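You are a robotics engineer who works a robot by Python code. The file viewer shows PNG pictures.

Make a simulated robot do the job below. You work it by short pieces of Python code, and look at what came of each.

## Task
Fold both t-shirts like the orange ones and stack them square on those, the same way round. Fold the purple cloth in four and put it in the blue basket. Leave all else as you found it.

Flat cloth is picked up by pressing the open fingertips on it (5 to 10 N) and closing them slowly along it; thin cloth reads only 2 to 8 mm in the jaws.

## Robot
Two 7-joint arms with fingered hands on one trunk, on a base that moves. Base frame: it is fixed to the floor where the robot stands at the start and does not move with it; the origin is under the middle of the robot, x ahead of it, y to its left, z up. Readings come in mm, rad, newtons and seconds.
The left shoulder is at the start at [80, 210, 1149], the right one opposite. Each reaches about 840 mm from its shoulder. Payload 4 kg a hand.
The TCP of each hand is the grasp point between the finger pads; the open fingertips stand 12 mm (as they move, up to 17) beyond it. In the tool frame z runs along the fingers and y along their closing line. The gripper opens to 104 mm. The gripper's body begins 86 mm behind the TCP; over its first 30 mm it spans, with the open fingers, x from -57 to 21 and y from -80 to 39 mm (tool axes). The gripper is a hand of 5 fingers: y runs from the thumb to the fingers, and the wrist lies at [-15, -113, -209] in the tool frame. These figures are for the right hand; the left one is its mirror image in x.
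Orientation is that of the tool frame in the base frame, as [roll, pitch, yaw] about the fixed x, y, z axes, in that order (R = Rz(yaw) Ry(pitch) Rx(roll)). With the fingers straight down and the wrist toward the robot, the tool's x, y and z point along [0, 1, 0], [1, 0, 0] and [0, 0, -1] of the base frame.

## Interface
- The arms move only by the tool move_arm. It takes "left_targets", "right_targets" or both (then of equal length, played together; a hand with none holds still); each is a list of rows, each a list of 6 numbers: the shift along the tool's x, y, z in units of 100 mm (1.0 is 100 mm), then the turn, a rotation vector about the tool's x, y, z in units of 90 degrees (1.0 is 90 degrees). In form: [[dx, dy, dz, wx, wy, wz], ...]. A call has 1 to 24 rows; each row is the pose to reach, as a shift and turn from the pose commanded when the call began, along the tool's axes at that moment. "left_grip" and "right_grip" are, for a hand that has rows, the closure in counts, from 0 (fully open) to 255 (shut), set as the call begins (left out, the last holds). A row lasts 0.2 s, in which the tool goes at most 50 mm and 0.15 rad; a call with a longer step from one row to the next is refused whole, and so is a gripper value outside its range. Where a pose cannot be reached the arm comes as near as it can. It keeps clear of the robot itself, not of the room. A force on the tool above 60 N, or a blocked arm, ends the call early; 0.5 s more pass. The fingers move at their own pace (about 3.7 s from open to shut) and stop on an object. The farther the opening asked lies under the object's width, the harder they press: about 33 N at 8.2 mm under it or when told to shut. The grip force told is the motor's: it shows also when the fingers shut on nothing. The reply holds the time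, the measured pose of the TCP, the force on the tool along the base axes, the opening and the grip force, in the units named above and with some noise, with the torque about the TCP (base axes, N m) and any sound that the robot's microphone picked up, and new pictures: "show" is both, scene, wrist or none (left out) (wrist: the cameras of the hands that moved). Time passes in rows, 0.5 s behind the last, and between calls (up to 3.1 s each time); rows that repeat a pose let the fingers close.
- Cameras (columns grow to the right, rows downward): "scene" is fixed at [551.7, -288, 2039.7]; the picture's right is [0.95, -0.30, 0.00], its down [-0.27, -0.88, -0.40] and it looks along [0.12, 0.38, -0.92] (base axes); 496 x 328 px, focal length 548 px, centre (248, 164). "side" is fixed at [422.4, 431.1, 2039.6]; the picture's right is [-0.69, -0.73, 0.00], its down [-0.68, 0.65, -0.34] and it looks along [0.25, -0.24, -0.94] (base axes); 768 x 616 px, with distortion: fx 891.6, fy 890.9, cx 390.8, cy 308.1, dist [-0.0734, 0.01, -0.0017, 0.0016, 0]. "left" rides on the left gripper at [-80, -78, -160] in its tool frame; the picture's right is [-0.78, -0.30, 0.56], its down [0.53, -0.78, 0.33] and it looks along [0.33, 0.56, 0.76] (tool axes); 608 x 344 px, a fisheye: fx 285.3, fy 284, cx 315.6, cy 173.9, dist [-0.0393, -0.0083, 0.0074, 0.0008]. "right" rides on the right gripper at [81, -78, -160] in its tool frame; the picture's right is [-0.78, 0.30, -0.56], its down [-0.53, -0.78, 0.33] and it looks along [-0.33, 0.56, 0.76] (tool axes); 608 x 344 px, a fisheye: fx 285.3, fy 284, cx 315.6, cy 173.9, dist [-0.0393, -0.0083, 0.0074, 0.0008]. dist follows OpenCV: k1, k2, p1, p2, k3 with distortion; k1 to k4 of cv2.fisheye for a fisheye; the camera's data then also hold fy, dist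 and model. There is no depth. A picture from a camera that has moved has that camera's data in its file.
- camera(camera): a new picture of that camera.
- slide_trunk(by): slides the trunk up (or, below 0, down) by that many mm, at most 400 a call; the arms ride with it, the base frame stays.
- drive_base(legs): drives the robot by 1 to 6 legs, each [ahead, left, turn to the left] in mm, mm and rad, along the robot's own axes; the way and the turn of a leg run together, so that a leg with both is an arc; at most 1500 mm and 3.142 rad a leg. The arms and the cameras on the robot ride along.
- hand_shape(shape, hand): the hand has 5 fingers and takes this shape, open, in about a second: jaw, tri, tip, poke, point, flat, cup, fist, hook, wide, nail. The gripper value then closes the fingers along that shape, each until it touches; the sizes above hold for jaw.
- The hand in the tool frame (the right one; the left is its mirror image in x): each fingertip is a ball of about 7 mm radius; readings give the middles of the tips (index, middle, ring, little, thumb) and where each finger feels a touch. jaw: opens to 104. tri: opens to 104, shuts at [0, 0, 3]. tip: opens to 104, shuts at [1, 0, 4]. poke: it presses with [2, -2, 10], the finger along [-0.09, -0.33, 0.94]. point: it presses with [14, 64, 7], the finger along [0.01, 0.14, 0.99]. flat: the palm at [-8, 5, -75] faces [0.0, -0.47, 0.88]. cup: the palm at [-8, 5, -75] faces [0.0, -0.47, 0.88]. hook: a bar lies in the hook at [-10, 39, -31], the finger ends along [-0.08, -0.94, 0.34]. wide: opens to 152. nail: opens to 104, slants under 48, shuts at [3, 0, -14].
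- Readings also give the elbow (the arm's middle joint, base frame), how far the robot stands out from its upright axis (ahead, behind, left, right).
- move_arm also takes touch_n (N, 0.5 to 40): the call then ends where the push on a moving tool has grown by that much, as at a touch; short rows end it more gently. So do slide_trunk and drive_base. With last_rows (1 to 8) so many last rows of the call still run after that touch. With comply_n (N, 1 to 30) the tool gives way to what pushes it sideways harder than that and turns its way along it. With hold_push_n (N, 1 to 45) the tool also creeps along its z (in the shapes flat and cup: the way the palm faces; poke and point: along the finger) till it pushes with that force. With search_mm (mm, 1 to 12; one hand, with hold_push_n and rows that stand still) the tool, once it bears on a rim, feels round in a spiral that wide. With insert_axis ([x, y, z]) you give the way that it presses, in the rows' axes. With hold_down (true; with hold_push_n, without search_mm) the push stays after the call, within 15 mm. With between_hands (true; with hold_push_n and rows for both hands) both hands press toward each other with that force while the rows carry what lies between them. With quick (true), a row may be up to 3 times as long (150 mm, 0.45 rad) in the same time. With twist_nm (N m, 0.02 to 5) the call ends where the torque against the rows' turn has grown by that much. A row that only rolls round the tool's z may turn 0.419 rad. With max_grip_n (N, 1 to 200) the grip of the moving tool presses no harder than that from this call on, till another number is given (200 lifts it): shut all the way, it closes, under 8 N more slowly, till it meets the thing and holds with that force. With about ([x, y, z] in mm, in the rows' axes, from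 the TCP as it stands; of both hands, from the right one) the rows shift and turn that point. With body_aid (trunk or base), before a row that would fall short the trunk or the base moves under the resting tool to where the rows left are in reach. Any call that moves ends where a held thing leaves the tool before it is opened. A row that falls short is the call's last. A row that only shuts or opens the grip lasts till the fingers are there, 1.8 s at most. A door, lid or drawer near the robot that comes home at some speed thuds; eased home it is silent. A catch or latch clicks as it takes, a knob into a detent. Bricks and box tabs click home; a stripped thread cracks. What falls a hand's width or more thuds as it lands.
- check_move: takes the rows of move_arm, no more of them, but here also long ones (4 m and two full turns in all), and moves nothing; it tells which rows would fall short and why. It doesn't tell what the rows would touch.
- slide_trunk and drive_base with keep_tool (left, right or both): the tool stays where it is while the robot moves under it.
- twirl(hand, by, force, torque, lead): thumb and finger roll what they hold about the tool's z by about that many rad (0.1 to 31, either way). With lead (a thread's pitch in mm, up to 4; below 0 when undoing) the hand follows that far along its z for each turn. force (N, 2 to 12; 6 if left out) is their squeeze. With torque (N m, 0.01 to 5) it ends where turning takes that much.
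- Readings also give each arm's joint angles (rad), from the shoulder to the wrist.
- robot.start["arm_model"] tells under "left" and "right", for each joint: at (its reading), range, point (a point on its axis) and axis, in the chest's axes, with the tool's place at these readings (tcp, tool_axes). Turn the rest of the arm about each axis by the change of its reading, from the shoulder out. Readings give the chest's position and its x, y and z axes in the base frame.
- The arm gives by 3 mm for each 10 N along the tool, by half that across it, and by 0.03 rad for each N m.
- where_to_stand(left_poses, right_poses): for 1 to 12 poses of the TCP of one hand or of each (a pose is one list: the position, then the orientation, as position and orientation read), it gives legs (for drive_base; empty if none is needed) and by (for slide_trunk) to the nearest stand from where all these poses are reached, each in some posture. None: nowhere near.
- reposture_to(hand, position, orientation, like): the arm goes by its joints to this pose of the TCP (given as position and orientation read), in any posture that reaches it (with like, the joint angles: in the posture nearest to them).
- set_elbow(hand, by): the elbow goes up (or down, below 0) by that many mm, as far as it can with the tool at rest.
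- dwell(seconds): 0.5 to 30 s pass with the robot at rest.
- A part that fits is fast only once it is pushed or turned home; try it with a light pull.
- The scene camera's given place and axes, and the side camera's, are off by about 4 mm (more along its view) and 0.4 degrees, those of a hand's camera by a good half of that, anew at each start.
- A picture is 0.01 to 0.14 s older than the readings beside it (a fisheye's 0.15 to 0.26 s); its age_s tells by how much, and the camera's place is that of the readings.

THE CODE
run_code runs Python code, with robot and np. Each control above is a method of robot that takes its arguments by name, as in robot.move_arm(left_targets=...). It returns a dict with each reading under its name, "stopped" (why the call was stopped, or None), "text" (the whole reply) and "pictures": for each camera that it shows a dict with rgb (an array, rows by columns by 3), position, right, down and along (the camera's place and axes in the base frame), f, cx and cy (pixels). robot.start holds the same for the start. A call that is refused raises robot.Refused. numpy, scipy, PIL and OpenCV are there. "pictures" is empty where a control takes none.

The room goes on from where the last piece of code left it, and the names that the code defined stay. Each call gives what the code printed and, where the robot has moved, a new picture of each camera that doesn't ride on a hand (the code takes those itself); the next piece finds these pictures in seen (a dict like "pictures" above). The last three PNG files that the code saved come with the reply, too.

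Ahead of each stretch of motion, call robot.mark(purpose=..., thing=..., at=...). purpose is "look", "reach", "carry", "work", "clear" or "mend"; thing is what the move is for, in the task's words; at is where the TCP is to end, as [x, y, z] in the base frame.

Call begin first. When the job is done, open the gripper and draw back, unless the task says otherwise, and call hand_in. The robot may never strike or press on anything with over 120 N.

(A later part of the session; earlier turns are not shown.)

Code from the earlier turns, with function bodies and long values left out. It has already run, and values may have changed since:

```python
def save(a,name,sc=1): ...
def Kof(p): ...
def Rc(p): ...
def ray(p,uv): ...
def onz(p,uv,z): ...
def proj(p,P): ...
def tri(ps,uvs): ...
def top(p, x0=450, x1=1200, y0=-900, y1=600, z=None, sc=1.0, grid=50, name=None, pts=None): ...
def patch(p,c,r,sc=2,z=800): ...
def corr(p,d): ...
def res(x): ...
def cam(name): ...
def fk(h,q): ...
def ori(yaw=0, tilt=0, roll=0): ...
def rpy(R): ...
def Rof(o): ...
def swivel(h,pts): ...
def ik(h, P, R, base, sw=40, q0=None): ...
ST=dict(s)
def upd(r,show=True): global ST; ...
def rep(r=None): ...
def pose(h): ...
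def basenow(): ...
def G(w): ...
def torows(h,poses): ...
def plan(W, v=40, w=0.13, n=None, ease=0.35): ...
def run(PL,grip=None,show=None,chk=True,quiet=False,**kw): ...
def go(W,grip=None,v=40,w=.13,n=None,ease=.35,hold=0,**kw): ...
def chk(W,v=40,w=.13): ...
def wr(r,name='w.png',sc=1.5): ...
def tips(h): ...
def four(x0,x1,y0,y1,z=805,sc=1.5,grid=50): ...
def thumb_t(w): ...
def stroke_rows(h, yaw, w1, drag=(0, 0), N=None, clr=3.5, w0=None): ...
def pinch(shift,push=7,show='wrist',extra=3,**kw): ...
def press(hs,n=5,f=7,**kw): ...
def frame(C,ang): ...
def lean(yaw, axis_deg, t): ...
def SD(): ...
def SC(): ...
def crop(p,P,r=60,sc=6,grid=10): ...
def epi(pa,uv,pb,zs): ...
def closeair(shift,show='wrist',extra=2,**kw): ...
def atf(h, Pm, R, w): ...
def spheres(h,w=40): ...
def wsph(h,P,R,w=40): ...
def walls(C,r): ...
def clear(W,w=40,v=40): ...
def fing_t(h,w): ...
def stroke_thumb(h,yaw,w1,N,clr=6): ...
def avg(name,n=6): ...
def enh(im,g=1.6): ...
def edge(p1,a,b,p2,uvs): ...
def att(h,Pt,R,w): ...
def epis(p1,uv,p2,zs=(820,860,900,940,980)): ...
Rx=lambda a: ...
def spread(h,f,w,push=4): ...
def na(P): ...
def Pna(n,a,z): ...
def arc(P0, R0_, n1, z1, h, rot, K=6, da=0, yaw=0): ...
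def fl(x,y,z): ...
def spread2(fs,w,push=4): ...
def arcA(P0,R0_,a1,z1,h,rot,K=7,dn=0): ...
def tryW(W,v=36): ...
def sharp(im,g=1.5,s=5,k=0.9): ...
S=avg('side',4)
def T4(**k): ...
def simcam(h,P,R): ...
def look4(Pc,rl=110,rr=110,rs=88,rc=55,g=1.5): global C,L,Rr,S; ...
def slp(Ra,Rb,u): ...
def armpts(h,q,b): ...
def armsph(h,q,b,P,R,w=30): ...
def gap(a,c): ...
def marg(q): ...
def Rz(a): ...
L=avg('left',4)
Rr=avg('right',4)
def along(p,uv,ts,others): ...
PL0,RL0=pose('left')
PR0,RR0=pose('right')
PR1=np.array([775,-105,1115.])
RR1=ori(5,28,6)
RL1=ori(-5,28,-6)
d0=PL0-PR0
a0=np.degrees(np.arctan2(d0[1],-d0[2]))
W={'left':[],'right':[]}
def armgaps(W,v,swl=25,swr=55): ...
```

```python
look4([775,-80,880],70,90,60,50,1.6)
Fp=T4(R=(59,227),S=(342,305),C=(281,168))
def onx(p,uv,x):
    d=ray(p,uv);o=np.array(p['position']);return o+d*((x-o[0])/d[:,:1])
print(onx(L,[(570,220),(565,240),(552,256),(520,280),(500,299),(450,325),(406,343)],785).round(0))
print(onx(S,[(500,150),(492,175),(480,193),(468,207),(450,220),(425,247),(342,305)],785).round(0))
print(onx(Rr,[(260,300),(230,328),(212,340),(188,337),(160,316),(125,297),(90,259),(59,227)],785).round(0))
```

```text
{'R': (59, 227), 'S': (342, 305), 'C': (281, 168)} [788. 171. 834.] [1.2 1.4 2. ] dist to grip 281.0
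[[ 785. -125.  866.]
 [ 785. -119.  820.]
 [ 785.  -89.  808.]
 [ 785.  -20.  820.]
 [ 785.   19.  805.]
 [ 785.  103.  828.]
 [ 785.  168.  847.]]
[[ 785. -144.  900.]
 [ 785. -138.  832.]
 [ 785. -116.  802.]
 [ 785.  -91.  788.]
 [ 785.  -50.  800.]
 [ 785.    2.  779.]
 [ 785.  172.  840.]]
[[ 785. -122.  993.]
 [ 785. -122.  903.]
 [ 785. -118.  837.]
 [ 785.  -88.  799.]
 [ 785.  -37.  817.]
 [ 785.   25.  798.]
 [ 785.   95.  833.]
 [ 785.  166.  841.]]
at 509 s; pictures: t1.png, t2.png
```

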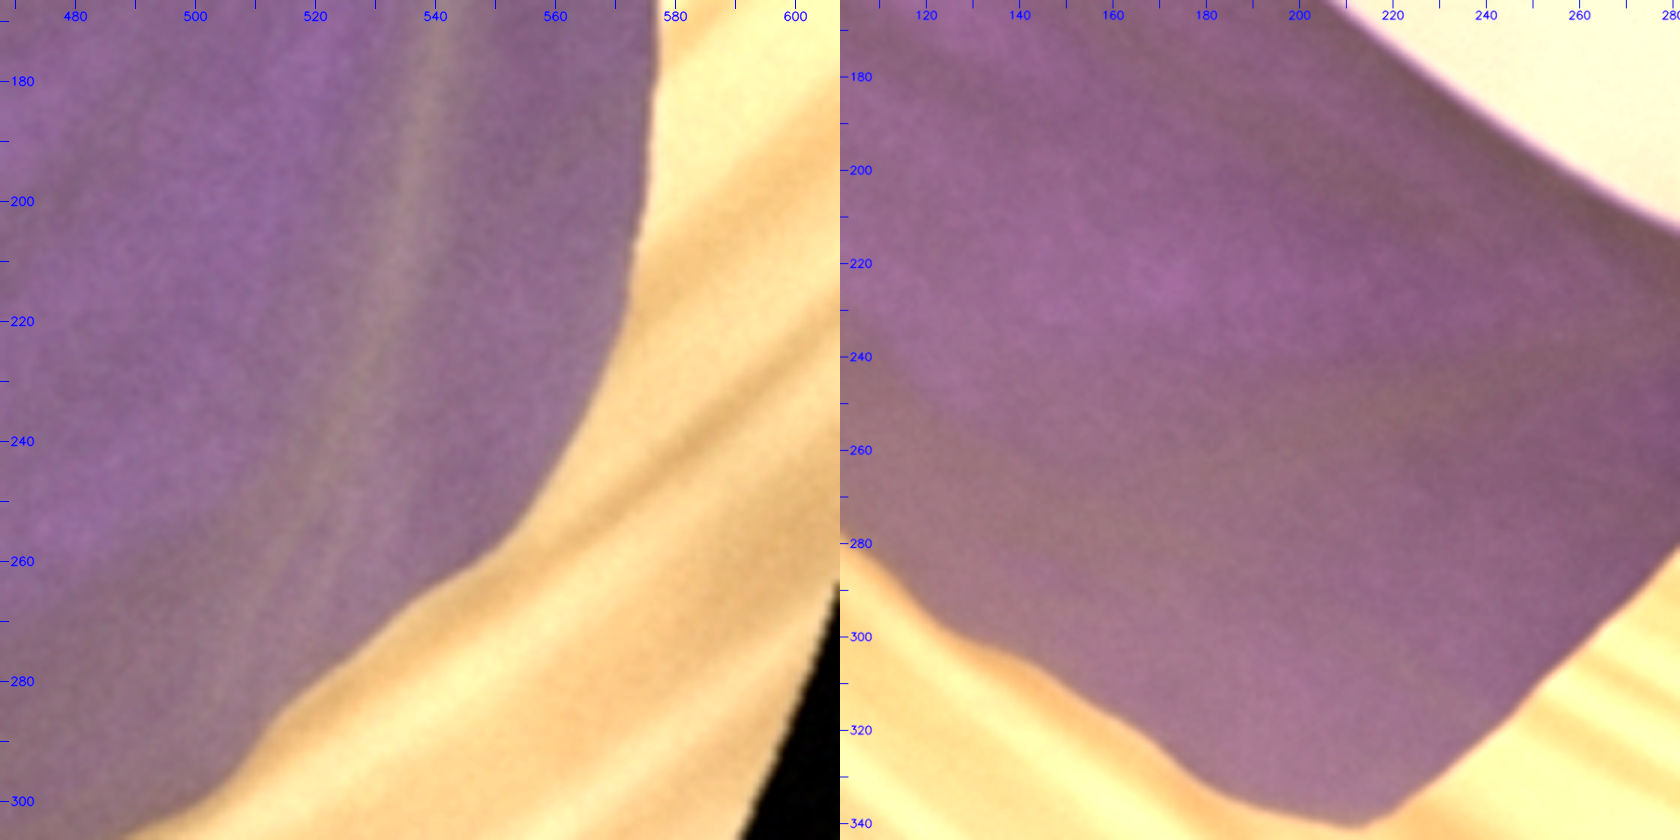

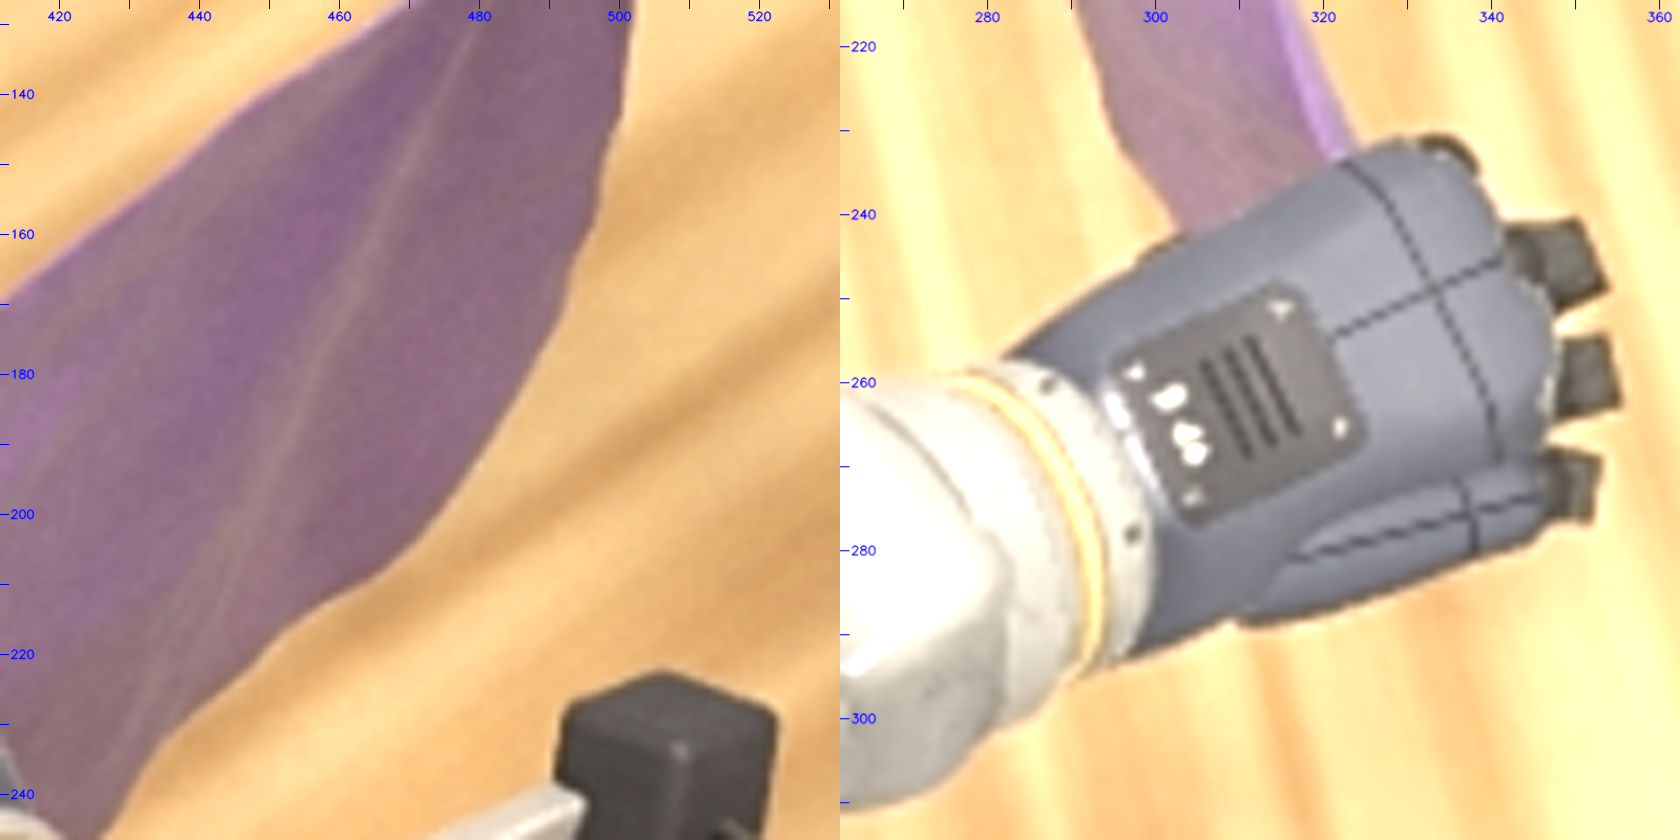

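```python
def both(x,z,tl,half=125,yc=18,toe=5,ro=6,dx=0):
    return {'left':(np.array([x+dx,yc+half,z],float),ori(-toe,tl,-ro)),'right':(np.array([x-dx,yc-half,z],float),ori(toe,tl,ro))}
def WW(L_): return {h:[d[h] for d in L_] for h in('left','right')}
W1=WW([both(870,1110,26,123),both(952,1096,24,124)])
W2=WW([both(870,1110,26,123),both(952,1096,24,124),both(925,1060,22),both(835,975,16),both(740,885,10)])
tryW(W2,24);clear(W2,10,24);armgaps(W2,40,30,30)
```

```text
24 every row is in reach
hand-hand [95, 95, 95, 95, 95, 95, 96, 96, 96, 97, 98, 98, 97, 97, 96, 96, 95, 95, 95, 94, 94, 93, 93, 93] walls b/l/r [140. 281. 434.]
[(96, 0.37, 0.33, 245), (96, 0.43, 0.4, 245), (96, 0.5, 0.47, 246), (96, 0.59, 0.57, 247), (97, 0.69, 0.67, 247), (98, 0.7, 0.69, 249), (98, 0.68, 0.66, 250), (97, 0.65, 0.63, 250), (97, 0.63, 0.61, 250), (96, 0.63, 0.6, 250), (95, 0.58, 0.6, 250), (94, 0.53, 0.55, 250), (94, 0.49, 0.51, 250), (93, 0.46, 0.48, 250)]
at 509 s; pictures: scene, side
```

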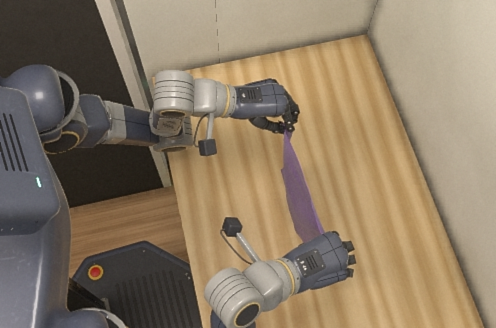

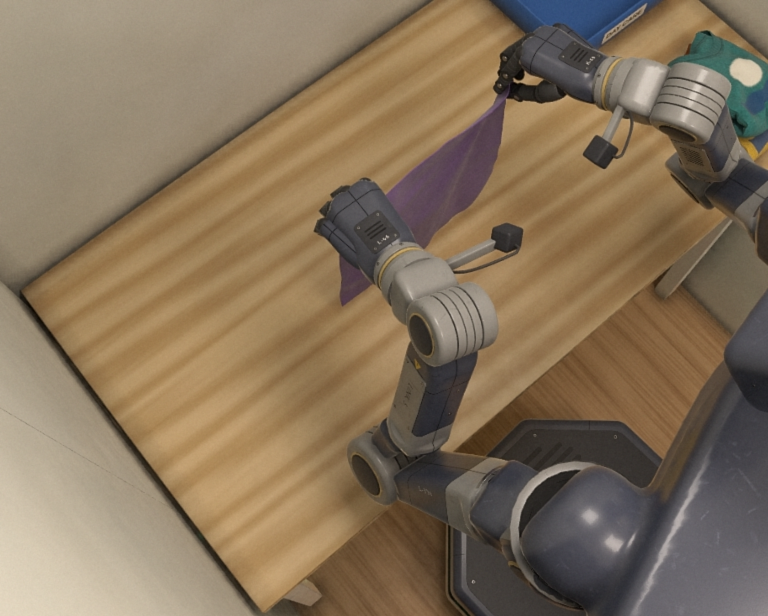

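```python
robot.mark(purpose='work',thing='purple cloth, lay it flat',at=[740,143,885])
r=go(WW([both(870,1116,26,123),both(955,1114,24,124)]),v=26,ease=1.0,quiet=True)
r=go(WW([both(925,1066,22,124),both(835,975,16),both(740,885,10)]),v=20,ease=.6)
print(ST['left_fingertips'],ST['right_fingertips'])
four(680,1060,-200,240,z=803,sc=1.9)
```

```text
t 515.5 stopped None base [281.4, 39.9, 0.001] chest [283.5, 38.3, 1178.3]
  l [739.8, 144.8, 885.5] F [0.2, 1.1, 0.1] w 0.0 g 16.2 el [372.0, 260.0, 878.0] q [0.22, 0.1, -0.48, 2.1, -0.01, -1.37, 0.21]
  r [739.1, -106.3, 886.0] F [-0.7, 2.2, -0.1] w 0.0 g 16.0 el [367.0, -197.0, 879.0] q [0.76, 0.11, -0.88, 2.13, 0.13, -1.37, 0.12]
   {"left joints allow a turn about the tool's z of": [4.014, -1.047], "right joints allow a turn about the tool's z of": [1.047, -4.014], 'stops so far': 1}
[[-1.0, 2.9, 4.4], [10.0, 2.3, 4.6], [26.7, -0.7, -0.1], [42.9, 2.1, -12.0], [-0.1, -10.6, 4.5]] [[3.9, 5.9, 5.0], [-11.1, 2.6, 4.9], [-27.5, -0.6, -0.1], [-43.0, 0.9, -11.4], [-1.1, -4.5, 2.7]]
at 515 s; pictures: scene, side, t1.png, t2.png
```

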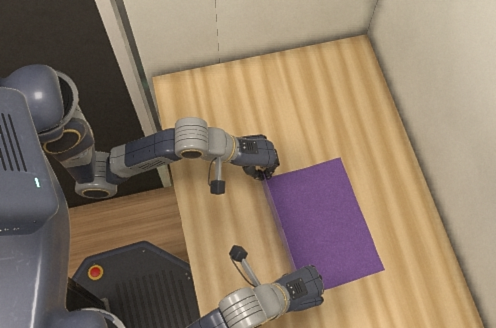

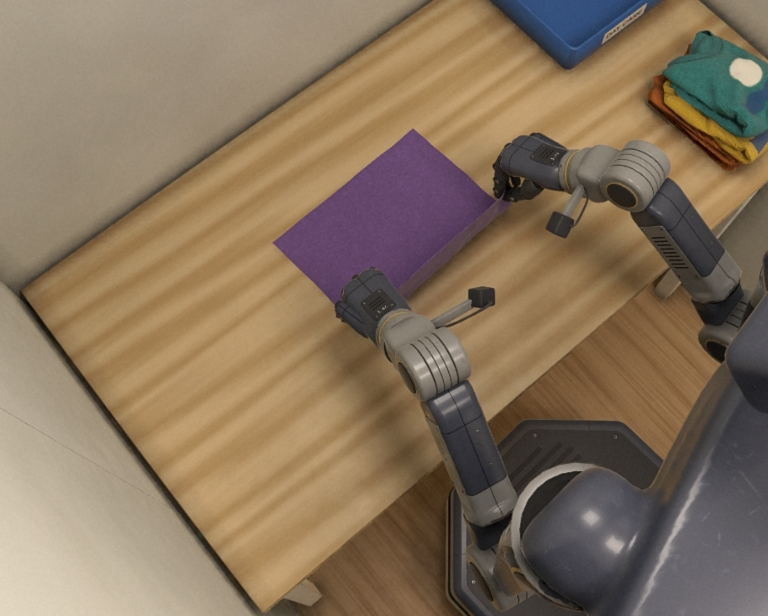

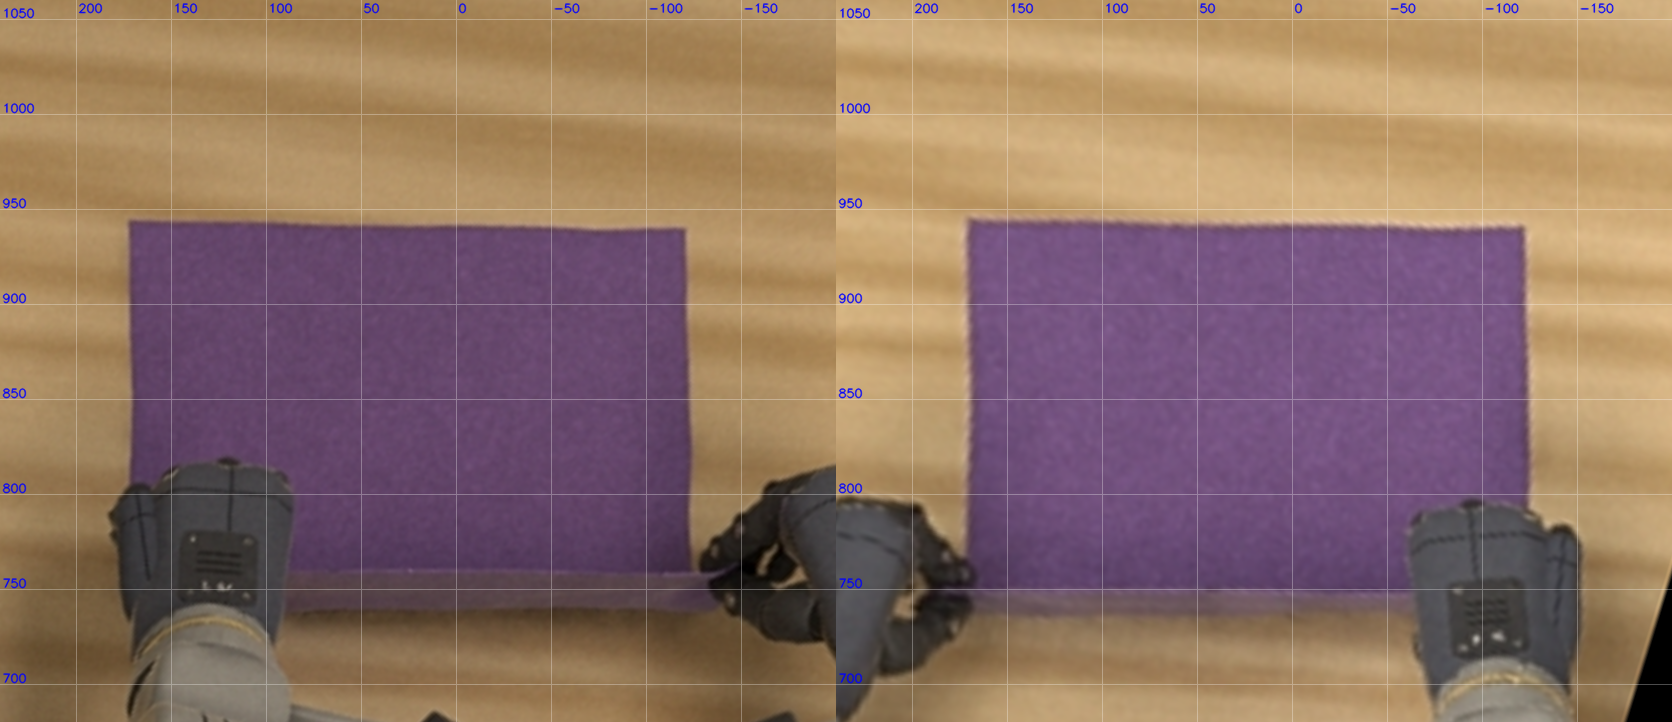

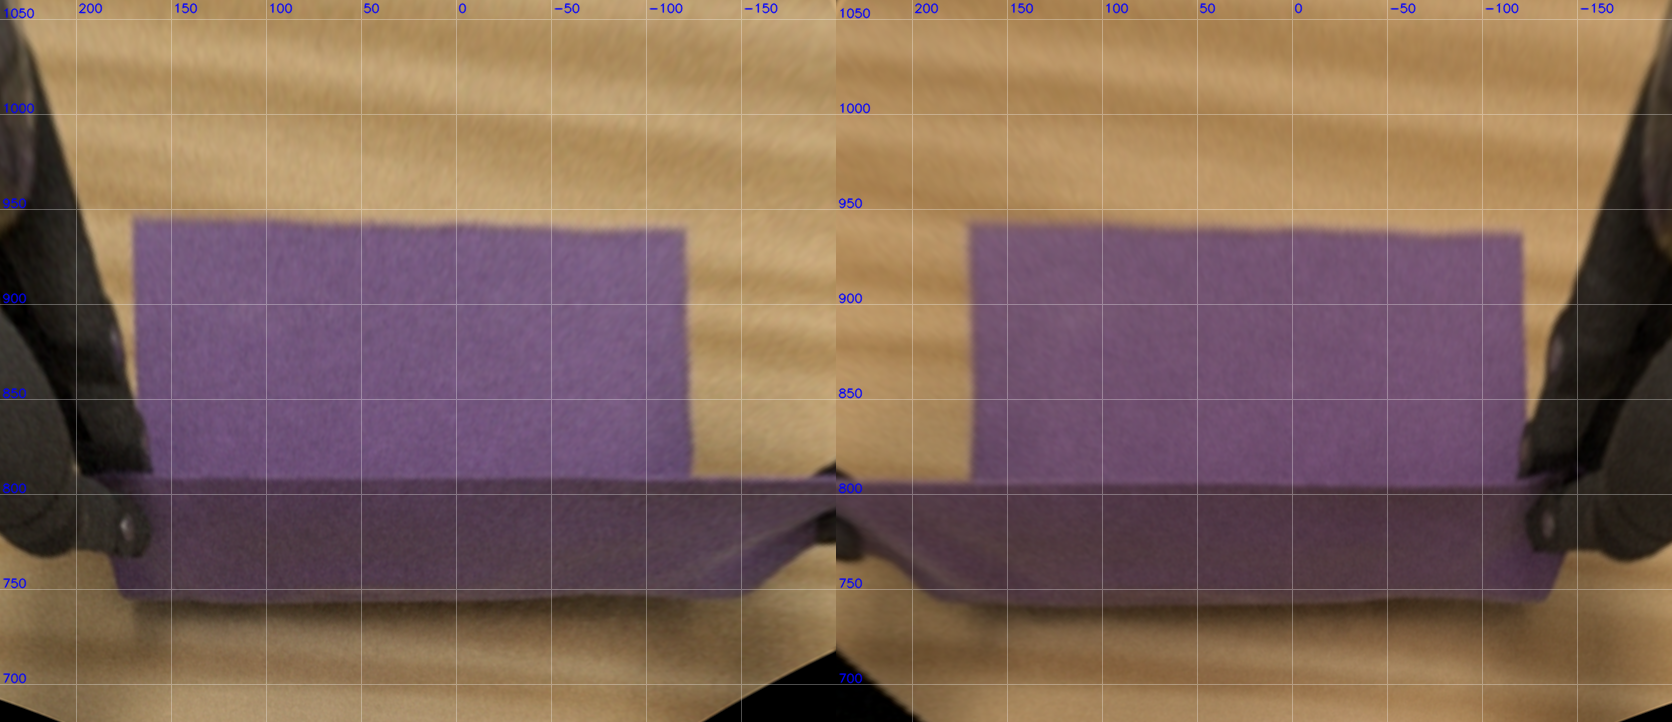

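```python
W=WW([both(790,905,0,yc=20,dx=.5),both(850,888,-13,yc=21,dx=1),both(890,845,-23,yc=22,dx=1.5),both(902,826,-26,yc=22.5,dx=2)])
tryW(W,18);clear(W,10,18)
robot.mark(purpose='work',thing='purple cloth, first fold',at=[904,147,826])
r=go(W,v=18,ease=.6)
print(ST['left_fingertips'],ST['right_fingertips'])
four(700,1020,-200,240,z=805,sc=1.9)
```

```text
12 every row is in reach
hand-hand [92, 90, 89, 87, 85, 83, 81, 79, 77, 76, 75, 74] walls b/l/r [143. 284. 439.]
t 518.5 stopped None base [281.4, 39.9, 0.001] chest [286.0, 38.2, 1178.3]
  l [903.9, 147.1, 825.4] F [-1.7, 1.6, 1.6] w 0.0 g 15.6 el [606.0, 259.0, 1004.0] q [0.01, 1.01, -0.37, 0.73, 0.37, -1.5, 0.2]
  r [900.5, -103.3, 826.6] F [-2.4, 2.0, 0.3] w 0.0 g 16.2 el [606.0, -233.0, 1014.0] q [0.2, 1.04, -0.69, 0.78, 0.64, -1.47, 0.24]
   {"left joints allow a turn about the tool's z of": [0.698, -0.873], "right joints allow a turn about the tool's z of": [1.047, -0.873], 'stops so far': 1}
[[-1.0, 2.9, 4.4], [10.0, 2.3, 4.6], [26.7, -0.7, -0.1], [42.9, 2.1, -12.0], [-0.1, -10.6, 4.5]] [[3.0, 5.6, 5.3], [-11.1, 2.6, 4.9], [-27.5, -0.6, -0.1], [-43.0, 0.9, -11.4], [-1.2, -4.4, 3.1]]
at 519 s; pictures: scene, side, t1.png, t2.png
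```

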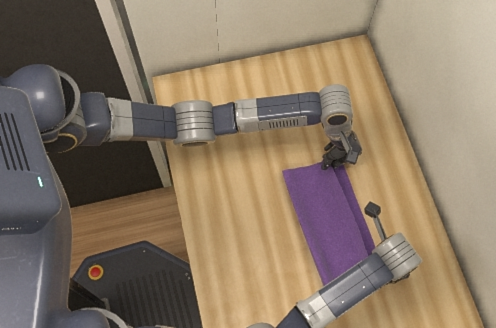

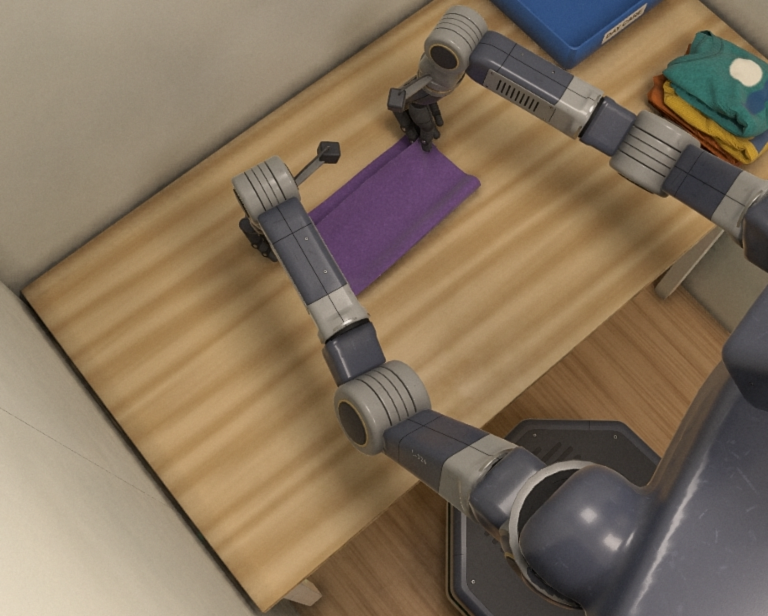

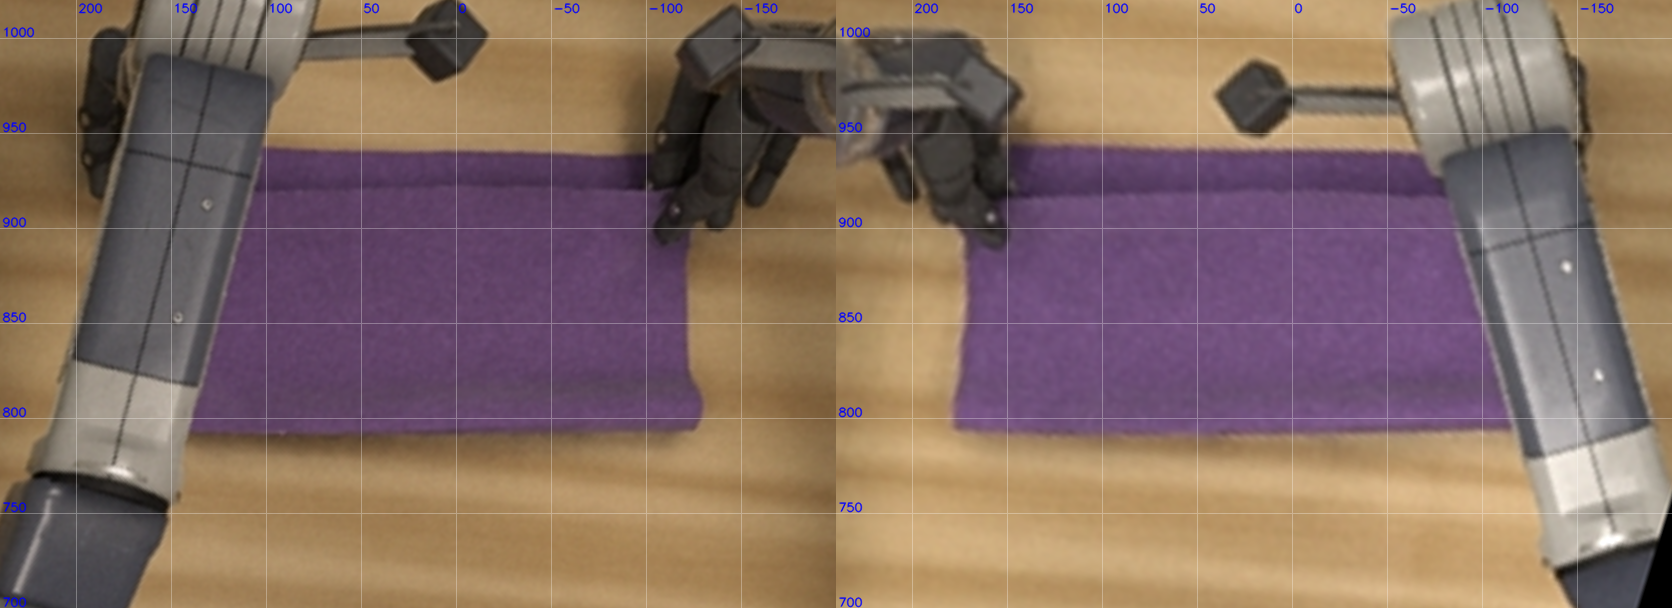

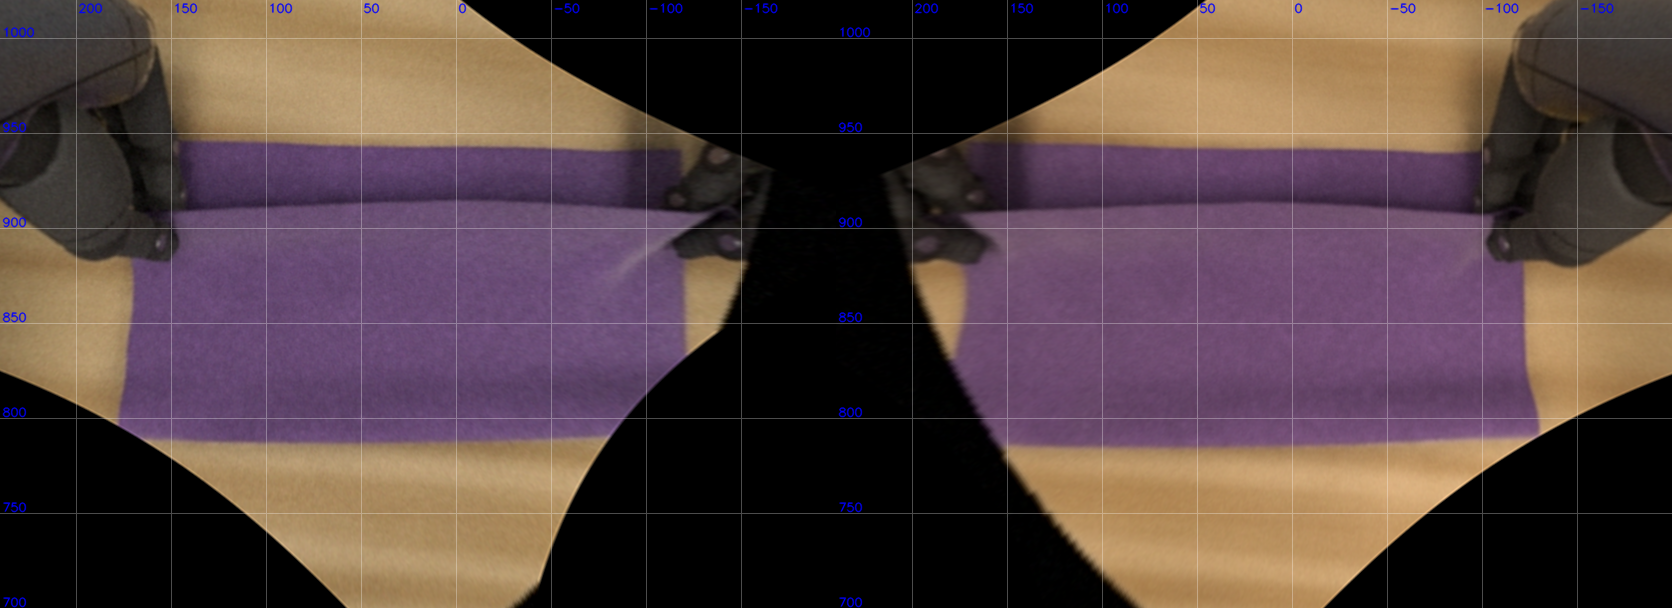

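```python
robot.mark(purpose='work',thing='purple cloth, first fold',at=[921,147,823])
r=go(WW([both(919,823,-27,yc=22.5,dx=2,half=125.5)]),v=8,ease=.6,quiet=True)
robot.mark(purpose='clear',thing='purple cloth',at=[965,150,900])
Ws=[both(921,824,-27,yc=22.5,dx=2,half=125.5),both(923,826,-27,yc=22.5,dx=2,half=125.5),both(925,828,-27,yc=22.5,dx=2,half=125.5),both(928,829,-26,yc=22.5,dx=2,half=125.5),
    both(935,831,-24,yc=22.5,dx=2,half=125.5),both(944,835,-21,yc=22.5,dx=2,half=126),both(953,843,-17,yc=22.5,dx=2,half=127),both(959,858,-12,yc=22.5,dx=2,half=129),both(960,880,-6,yc=22.5,dx=2,half=133),both(955,900,0,yc=22.5,dx=2,half=138)]
r=run(WW(Ws),grip={'left':22,'right':22})
four(740,1020,-200,240,z=807,sc=1.9)
```

```text
t 522.4 stopped None base [281.4, 39.9, 0.001] chest [285.6, 38.2, 1178.3]
  l [956.5, 161.0, 899.9] F [-0.5, 1.9, 0.5] w 23.4 g 0.1 el [583.0, 279.0, 977.0] q [0.11, 0.9, -0.36, 1.11, 0.3, -1.31, 0.19]
  r [952.6, -115.2, 899.8] F [-1.0, 0.6, 0.8] w 24.1 g 0.1 el [581.0, -264.0, 995.0] q [0.35, 0.96, -0.71, 1.14, 0.53, -1.26, 0.28]
   {"left joints allow a turn about the tool's z of": [1.222, -1.571], "right joints allow a turn about the tool's z of": [1.571, -1.222], 'stops so far': 1}
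at 522 s; pictures: scene, side, t1.png, t2.png
```

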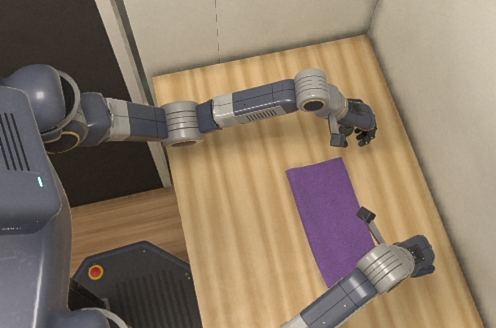

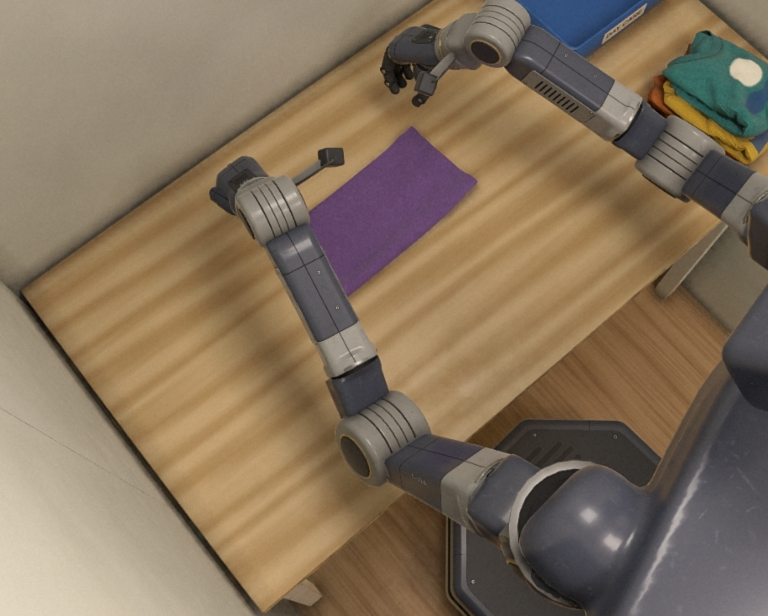

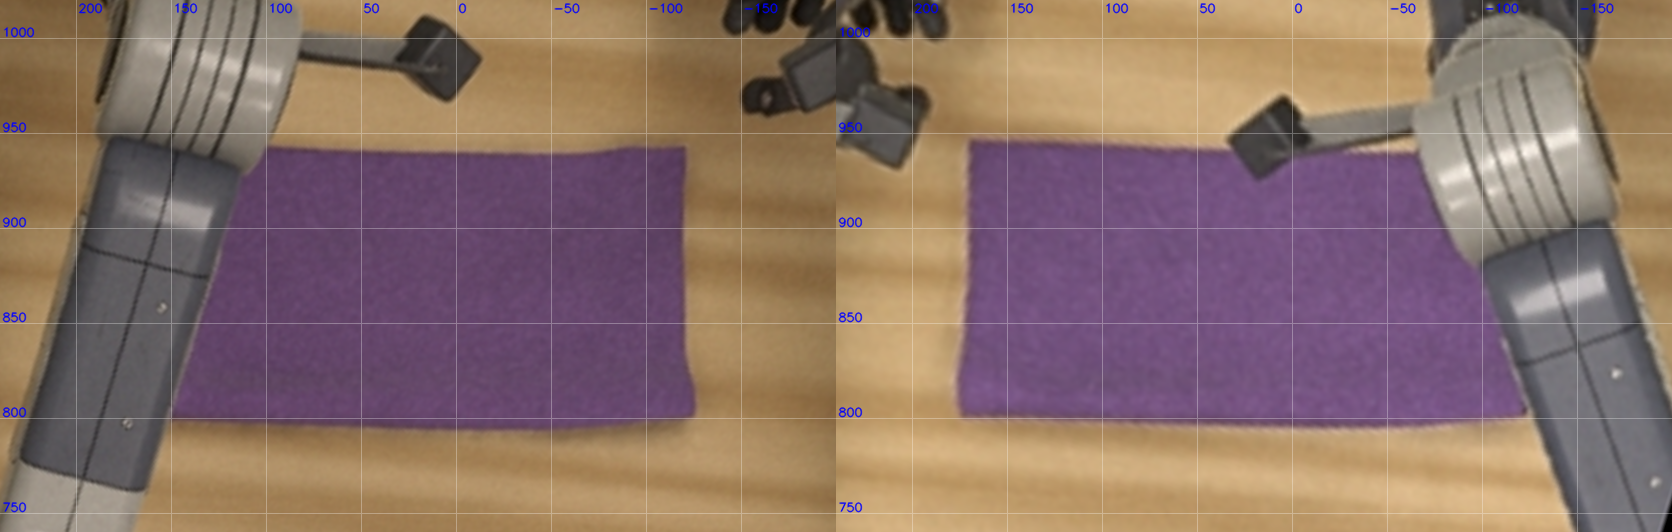

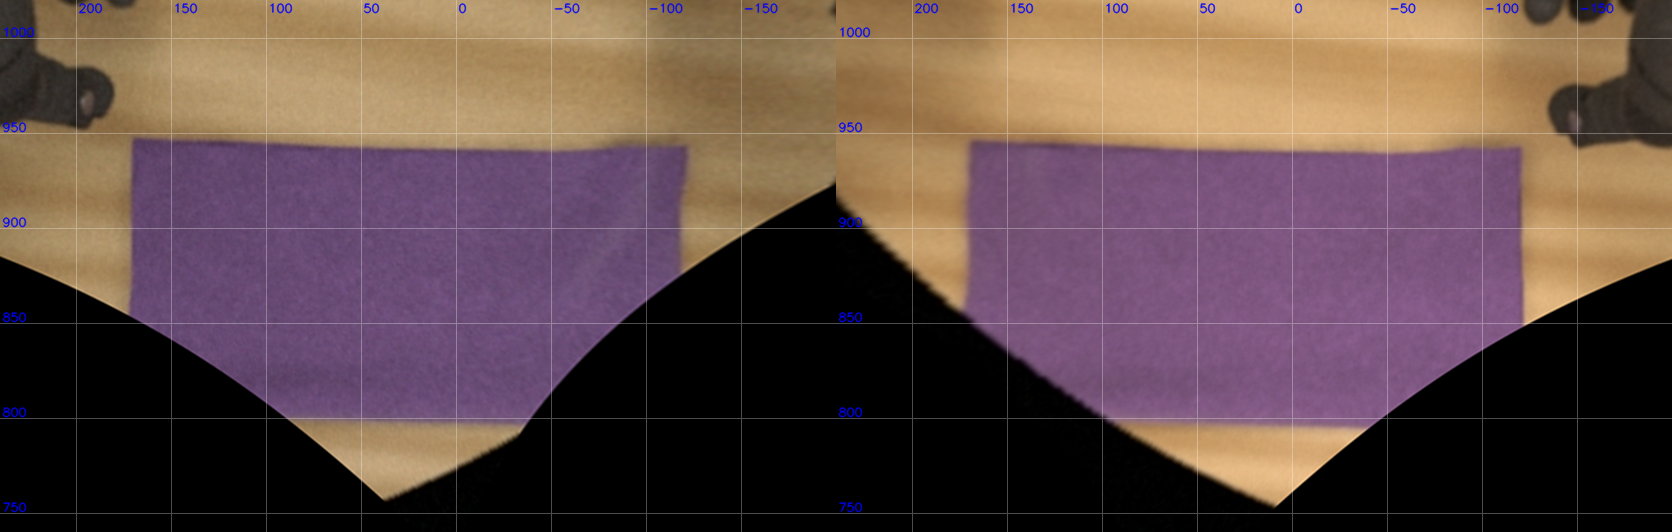

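```python
S=avg('side',3);Rr=avg('right',3);L=avg('left',3)
save(np.hstack([enh(L['rgb'],1.3),enh(Rr['rgb'],1.3)]),'t1.png',1.5)
save(enh(crop(S,[900,-450,840],r=100,sc=4),1.4),'t2.png')
```

```text
at 522 s; pictures: t1.png, t2.png
```

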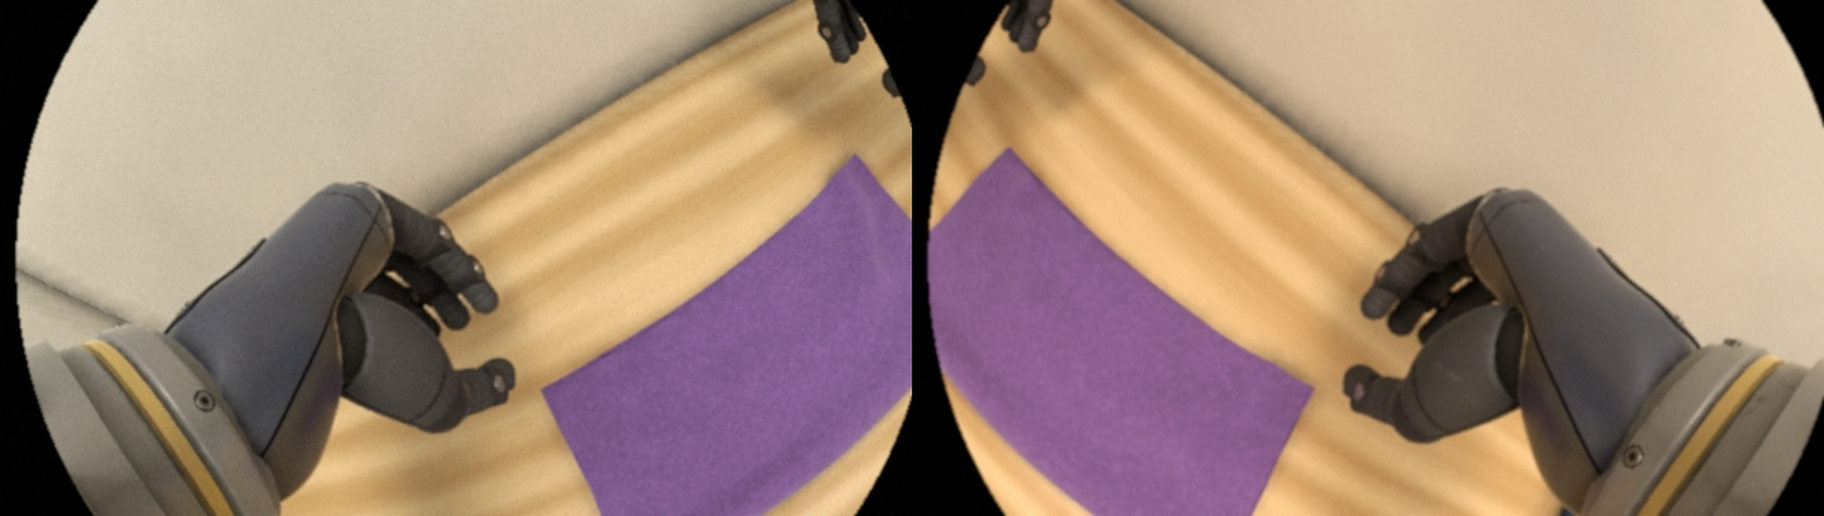

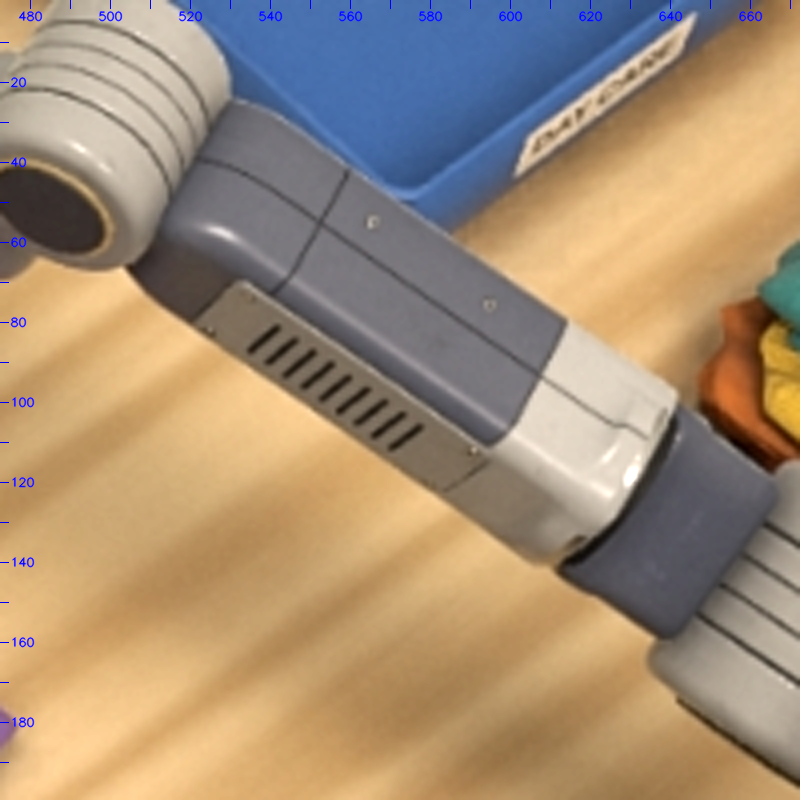

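```python
for P,R in [([830,250,980],ori(-15,10,-40)),([800,250,960],ori(-25,10,-30)),([800,260,970],ori(-20,15,-25))]:
    p=simcam('left',np.array(P,float),R);print(p['position'].round(0),proj(p,[[870,25,810],[870,25,960],[840,-380,868],[1060,-400,868],[830,-600,868]]).round(0).tolist())
PLr=np.array([800,255,965.]);RLr=ori(-25,10,-32)
Rg=ori(90,0,0);Pg=np.array([869,25,822.])
PR0,RR0=pose('right');PL0,RL0=pose('left')
W={'right':[(np.array([905,-50,905.]),slp(RR0,Rg,.5)),(np.array([872,20,862.]),slp(RR0,Rg,.97)),(Pg,Rg)],
   'left':[(np.array([870,222,945.]),slp(RL0,RLr,.55)),(PLr+[5,-2,-2],slp(RL0,RLr,.97)),(PLr,RLr)]}
tryW(W,24);clear(W,46,24);armgaps(W,30,30,35)
```

```text
[ 736.  317. 1138.] [[421.0, 207.0], [452.0, 129.0], [531.0, 126.0], [468.0, 82.0], [550.0, 111.0]]
[ 705.  304. 1122.] [[409.0, 160.0], [416.0, 74.0], [507.0, 62.0], [436.0, 34.0], [525.0, 45.0]]
[ 683.  296. 1122.] [[439.0, 168.0], [440.0, 81.0], [537.0, 66.0], [467.0, 40.0], [556.0, 48.0]]
14 every row is in reach
hand-hand [130, 148, 169, 192, 215, 209, 200, 189, 179, 171, 167, 167, 173, 177] walls b/l/r [113.  53. 442.]
[(131, 0.77, 0.74, 278), (151, 0.77, 0.72, 279), (173, 0.76, 0.7, 280), (197, 0.75, 0.68, 281), (221, 0.73, 0.67, 280), (214, 0.7, 0.65, 277), (204, 0.67, 0.63, 273), (192, 0.65, 0.61, 267), (183, 0.63, 0.59, 263), (176, 0.61, 0.58, 261), (175, 0.58, 0.56, 262), (178, 0.6, 0.56, 268), (182, 0.63, 0.55, 279)]
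at 522 s; pictures: scene, side
```

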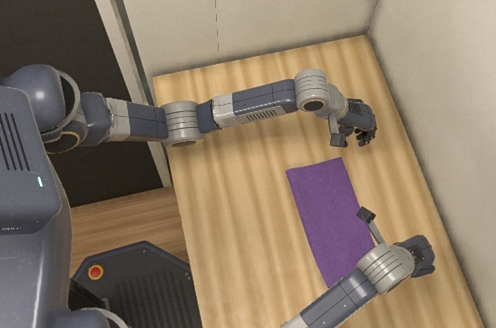

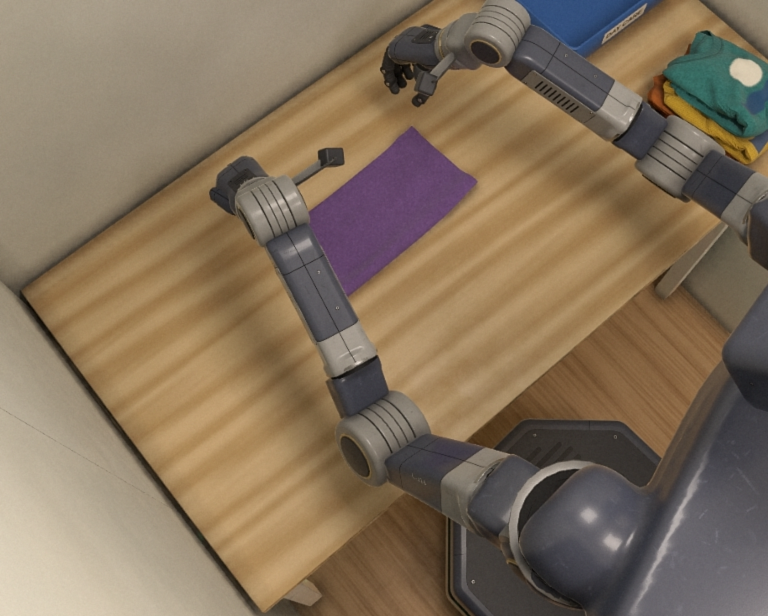

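```python
PLr=np.array([790,235,965.]);RLr=ori(-18,12,-22)
W={'right':[(np.array([905,-50,905.]),slp(RR0,Rg,.5)),(np.array([872,20,862.]),slp(RR0,Rg,.97)),(Pg,Rg)],
   'left':[(np.array([865,208,945.]),slp(RL0,RLr,.55)),(PLr+[5,-2,-2],slp(RL0,RLr,.97)),(PLr,RLr)]}
clear(W,46,24)
robot.mark(purpose='reach',thing='purple cloth, middle of the folded strip',at=[869,25,816])
r=go(W,grip={'right':46},v=24,ease=.6)
four(740,1020,-200,240,z=807,sc=1.9)
print(tips('right').round(0))
```

```text
hand-hand [125, 138, 153, 170, 188, 198, 188, 176, 165, 157, 153, 154, 159, 164] walls b/l/r [113. 113. 442.]
t 526.6 stopped None base [281.4, 39.9, 0.001] chest [285.1, 38.9, 1177.9]
  l [790.8, 233.8, 965.4] F [0.2, 1.7, -0.8] w 23.4 g 0.0 el [476.0, 314.0, 908.0] q [0.49, 0.52, -0.16, 1.82, 0.83, -1.65, -0.18]
  r [869.6, 25.3, 822.4] F [-3.4, 1.0, 0.2] w 46.4 g 0.1 el [607.0, -209.0, 1008.0] q [0.1, 1.02, -0.75, 0.74, 1.23, -1.37, -1.25]
   {"left joints allow a turn about the tool's z of": [2.967, -1.222], "right joints allow a turn about the tool's z of": [3.142, -0.349], 'stops so far': 1}
[[864.  55. 819.]
 [880.  55. 818.]
 [896.  56. 822.]
 [913.  58. 834.]
 [870.  -6. 819.]]
at 527 s; pictures: scene, side, t1.png, t2.png
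```

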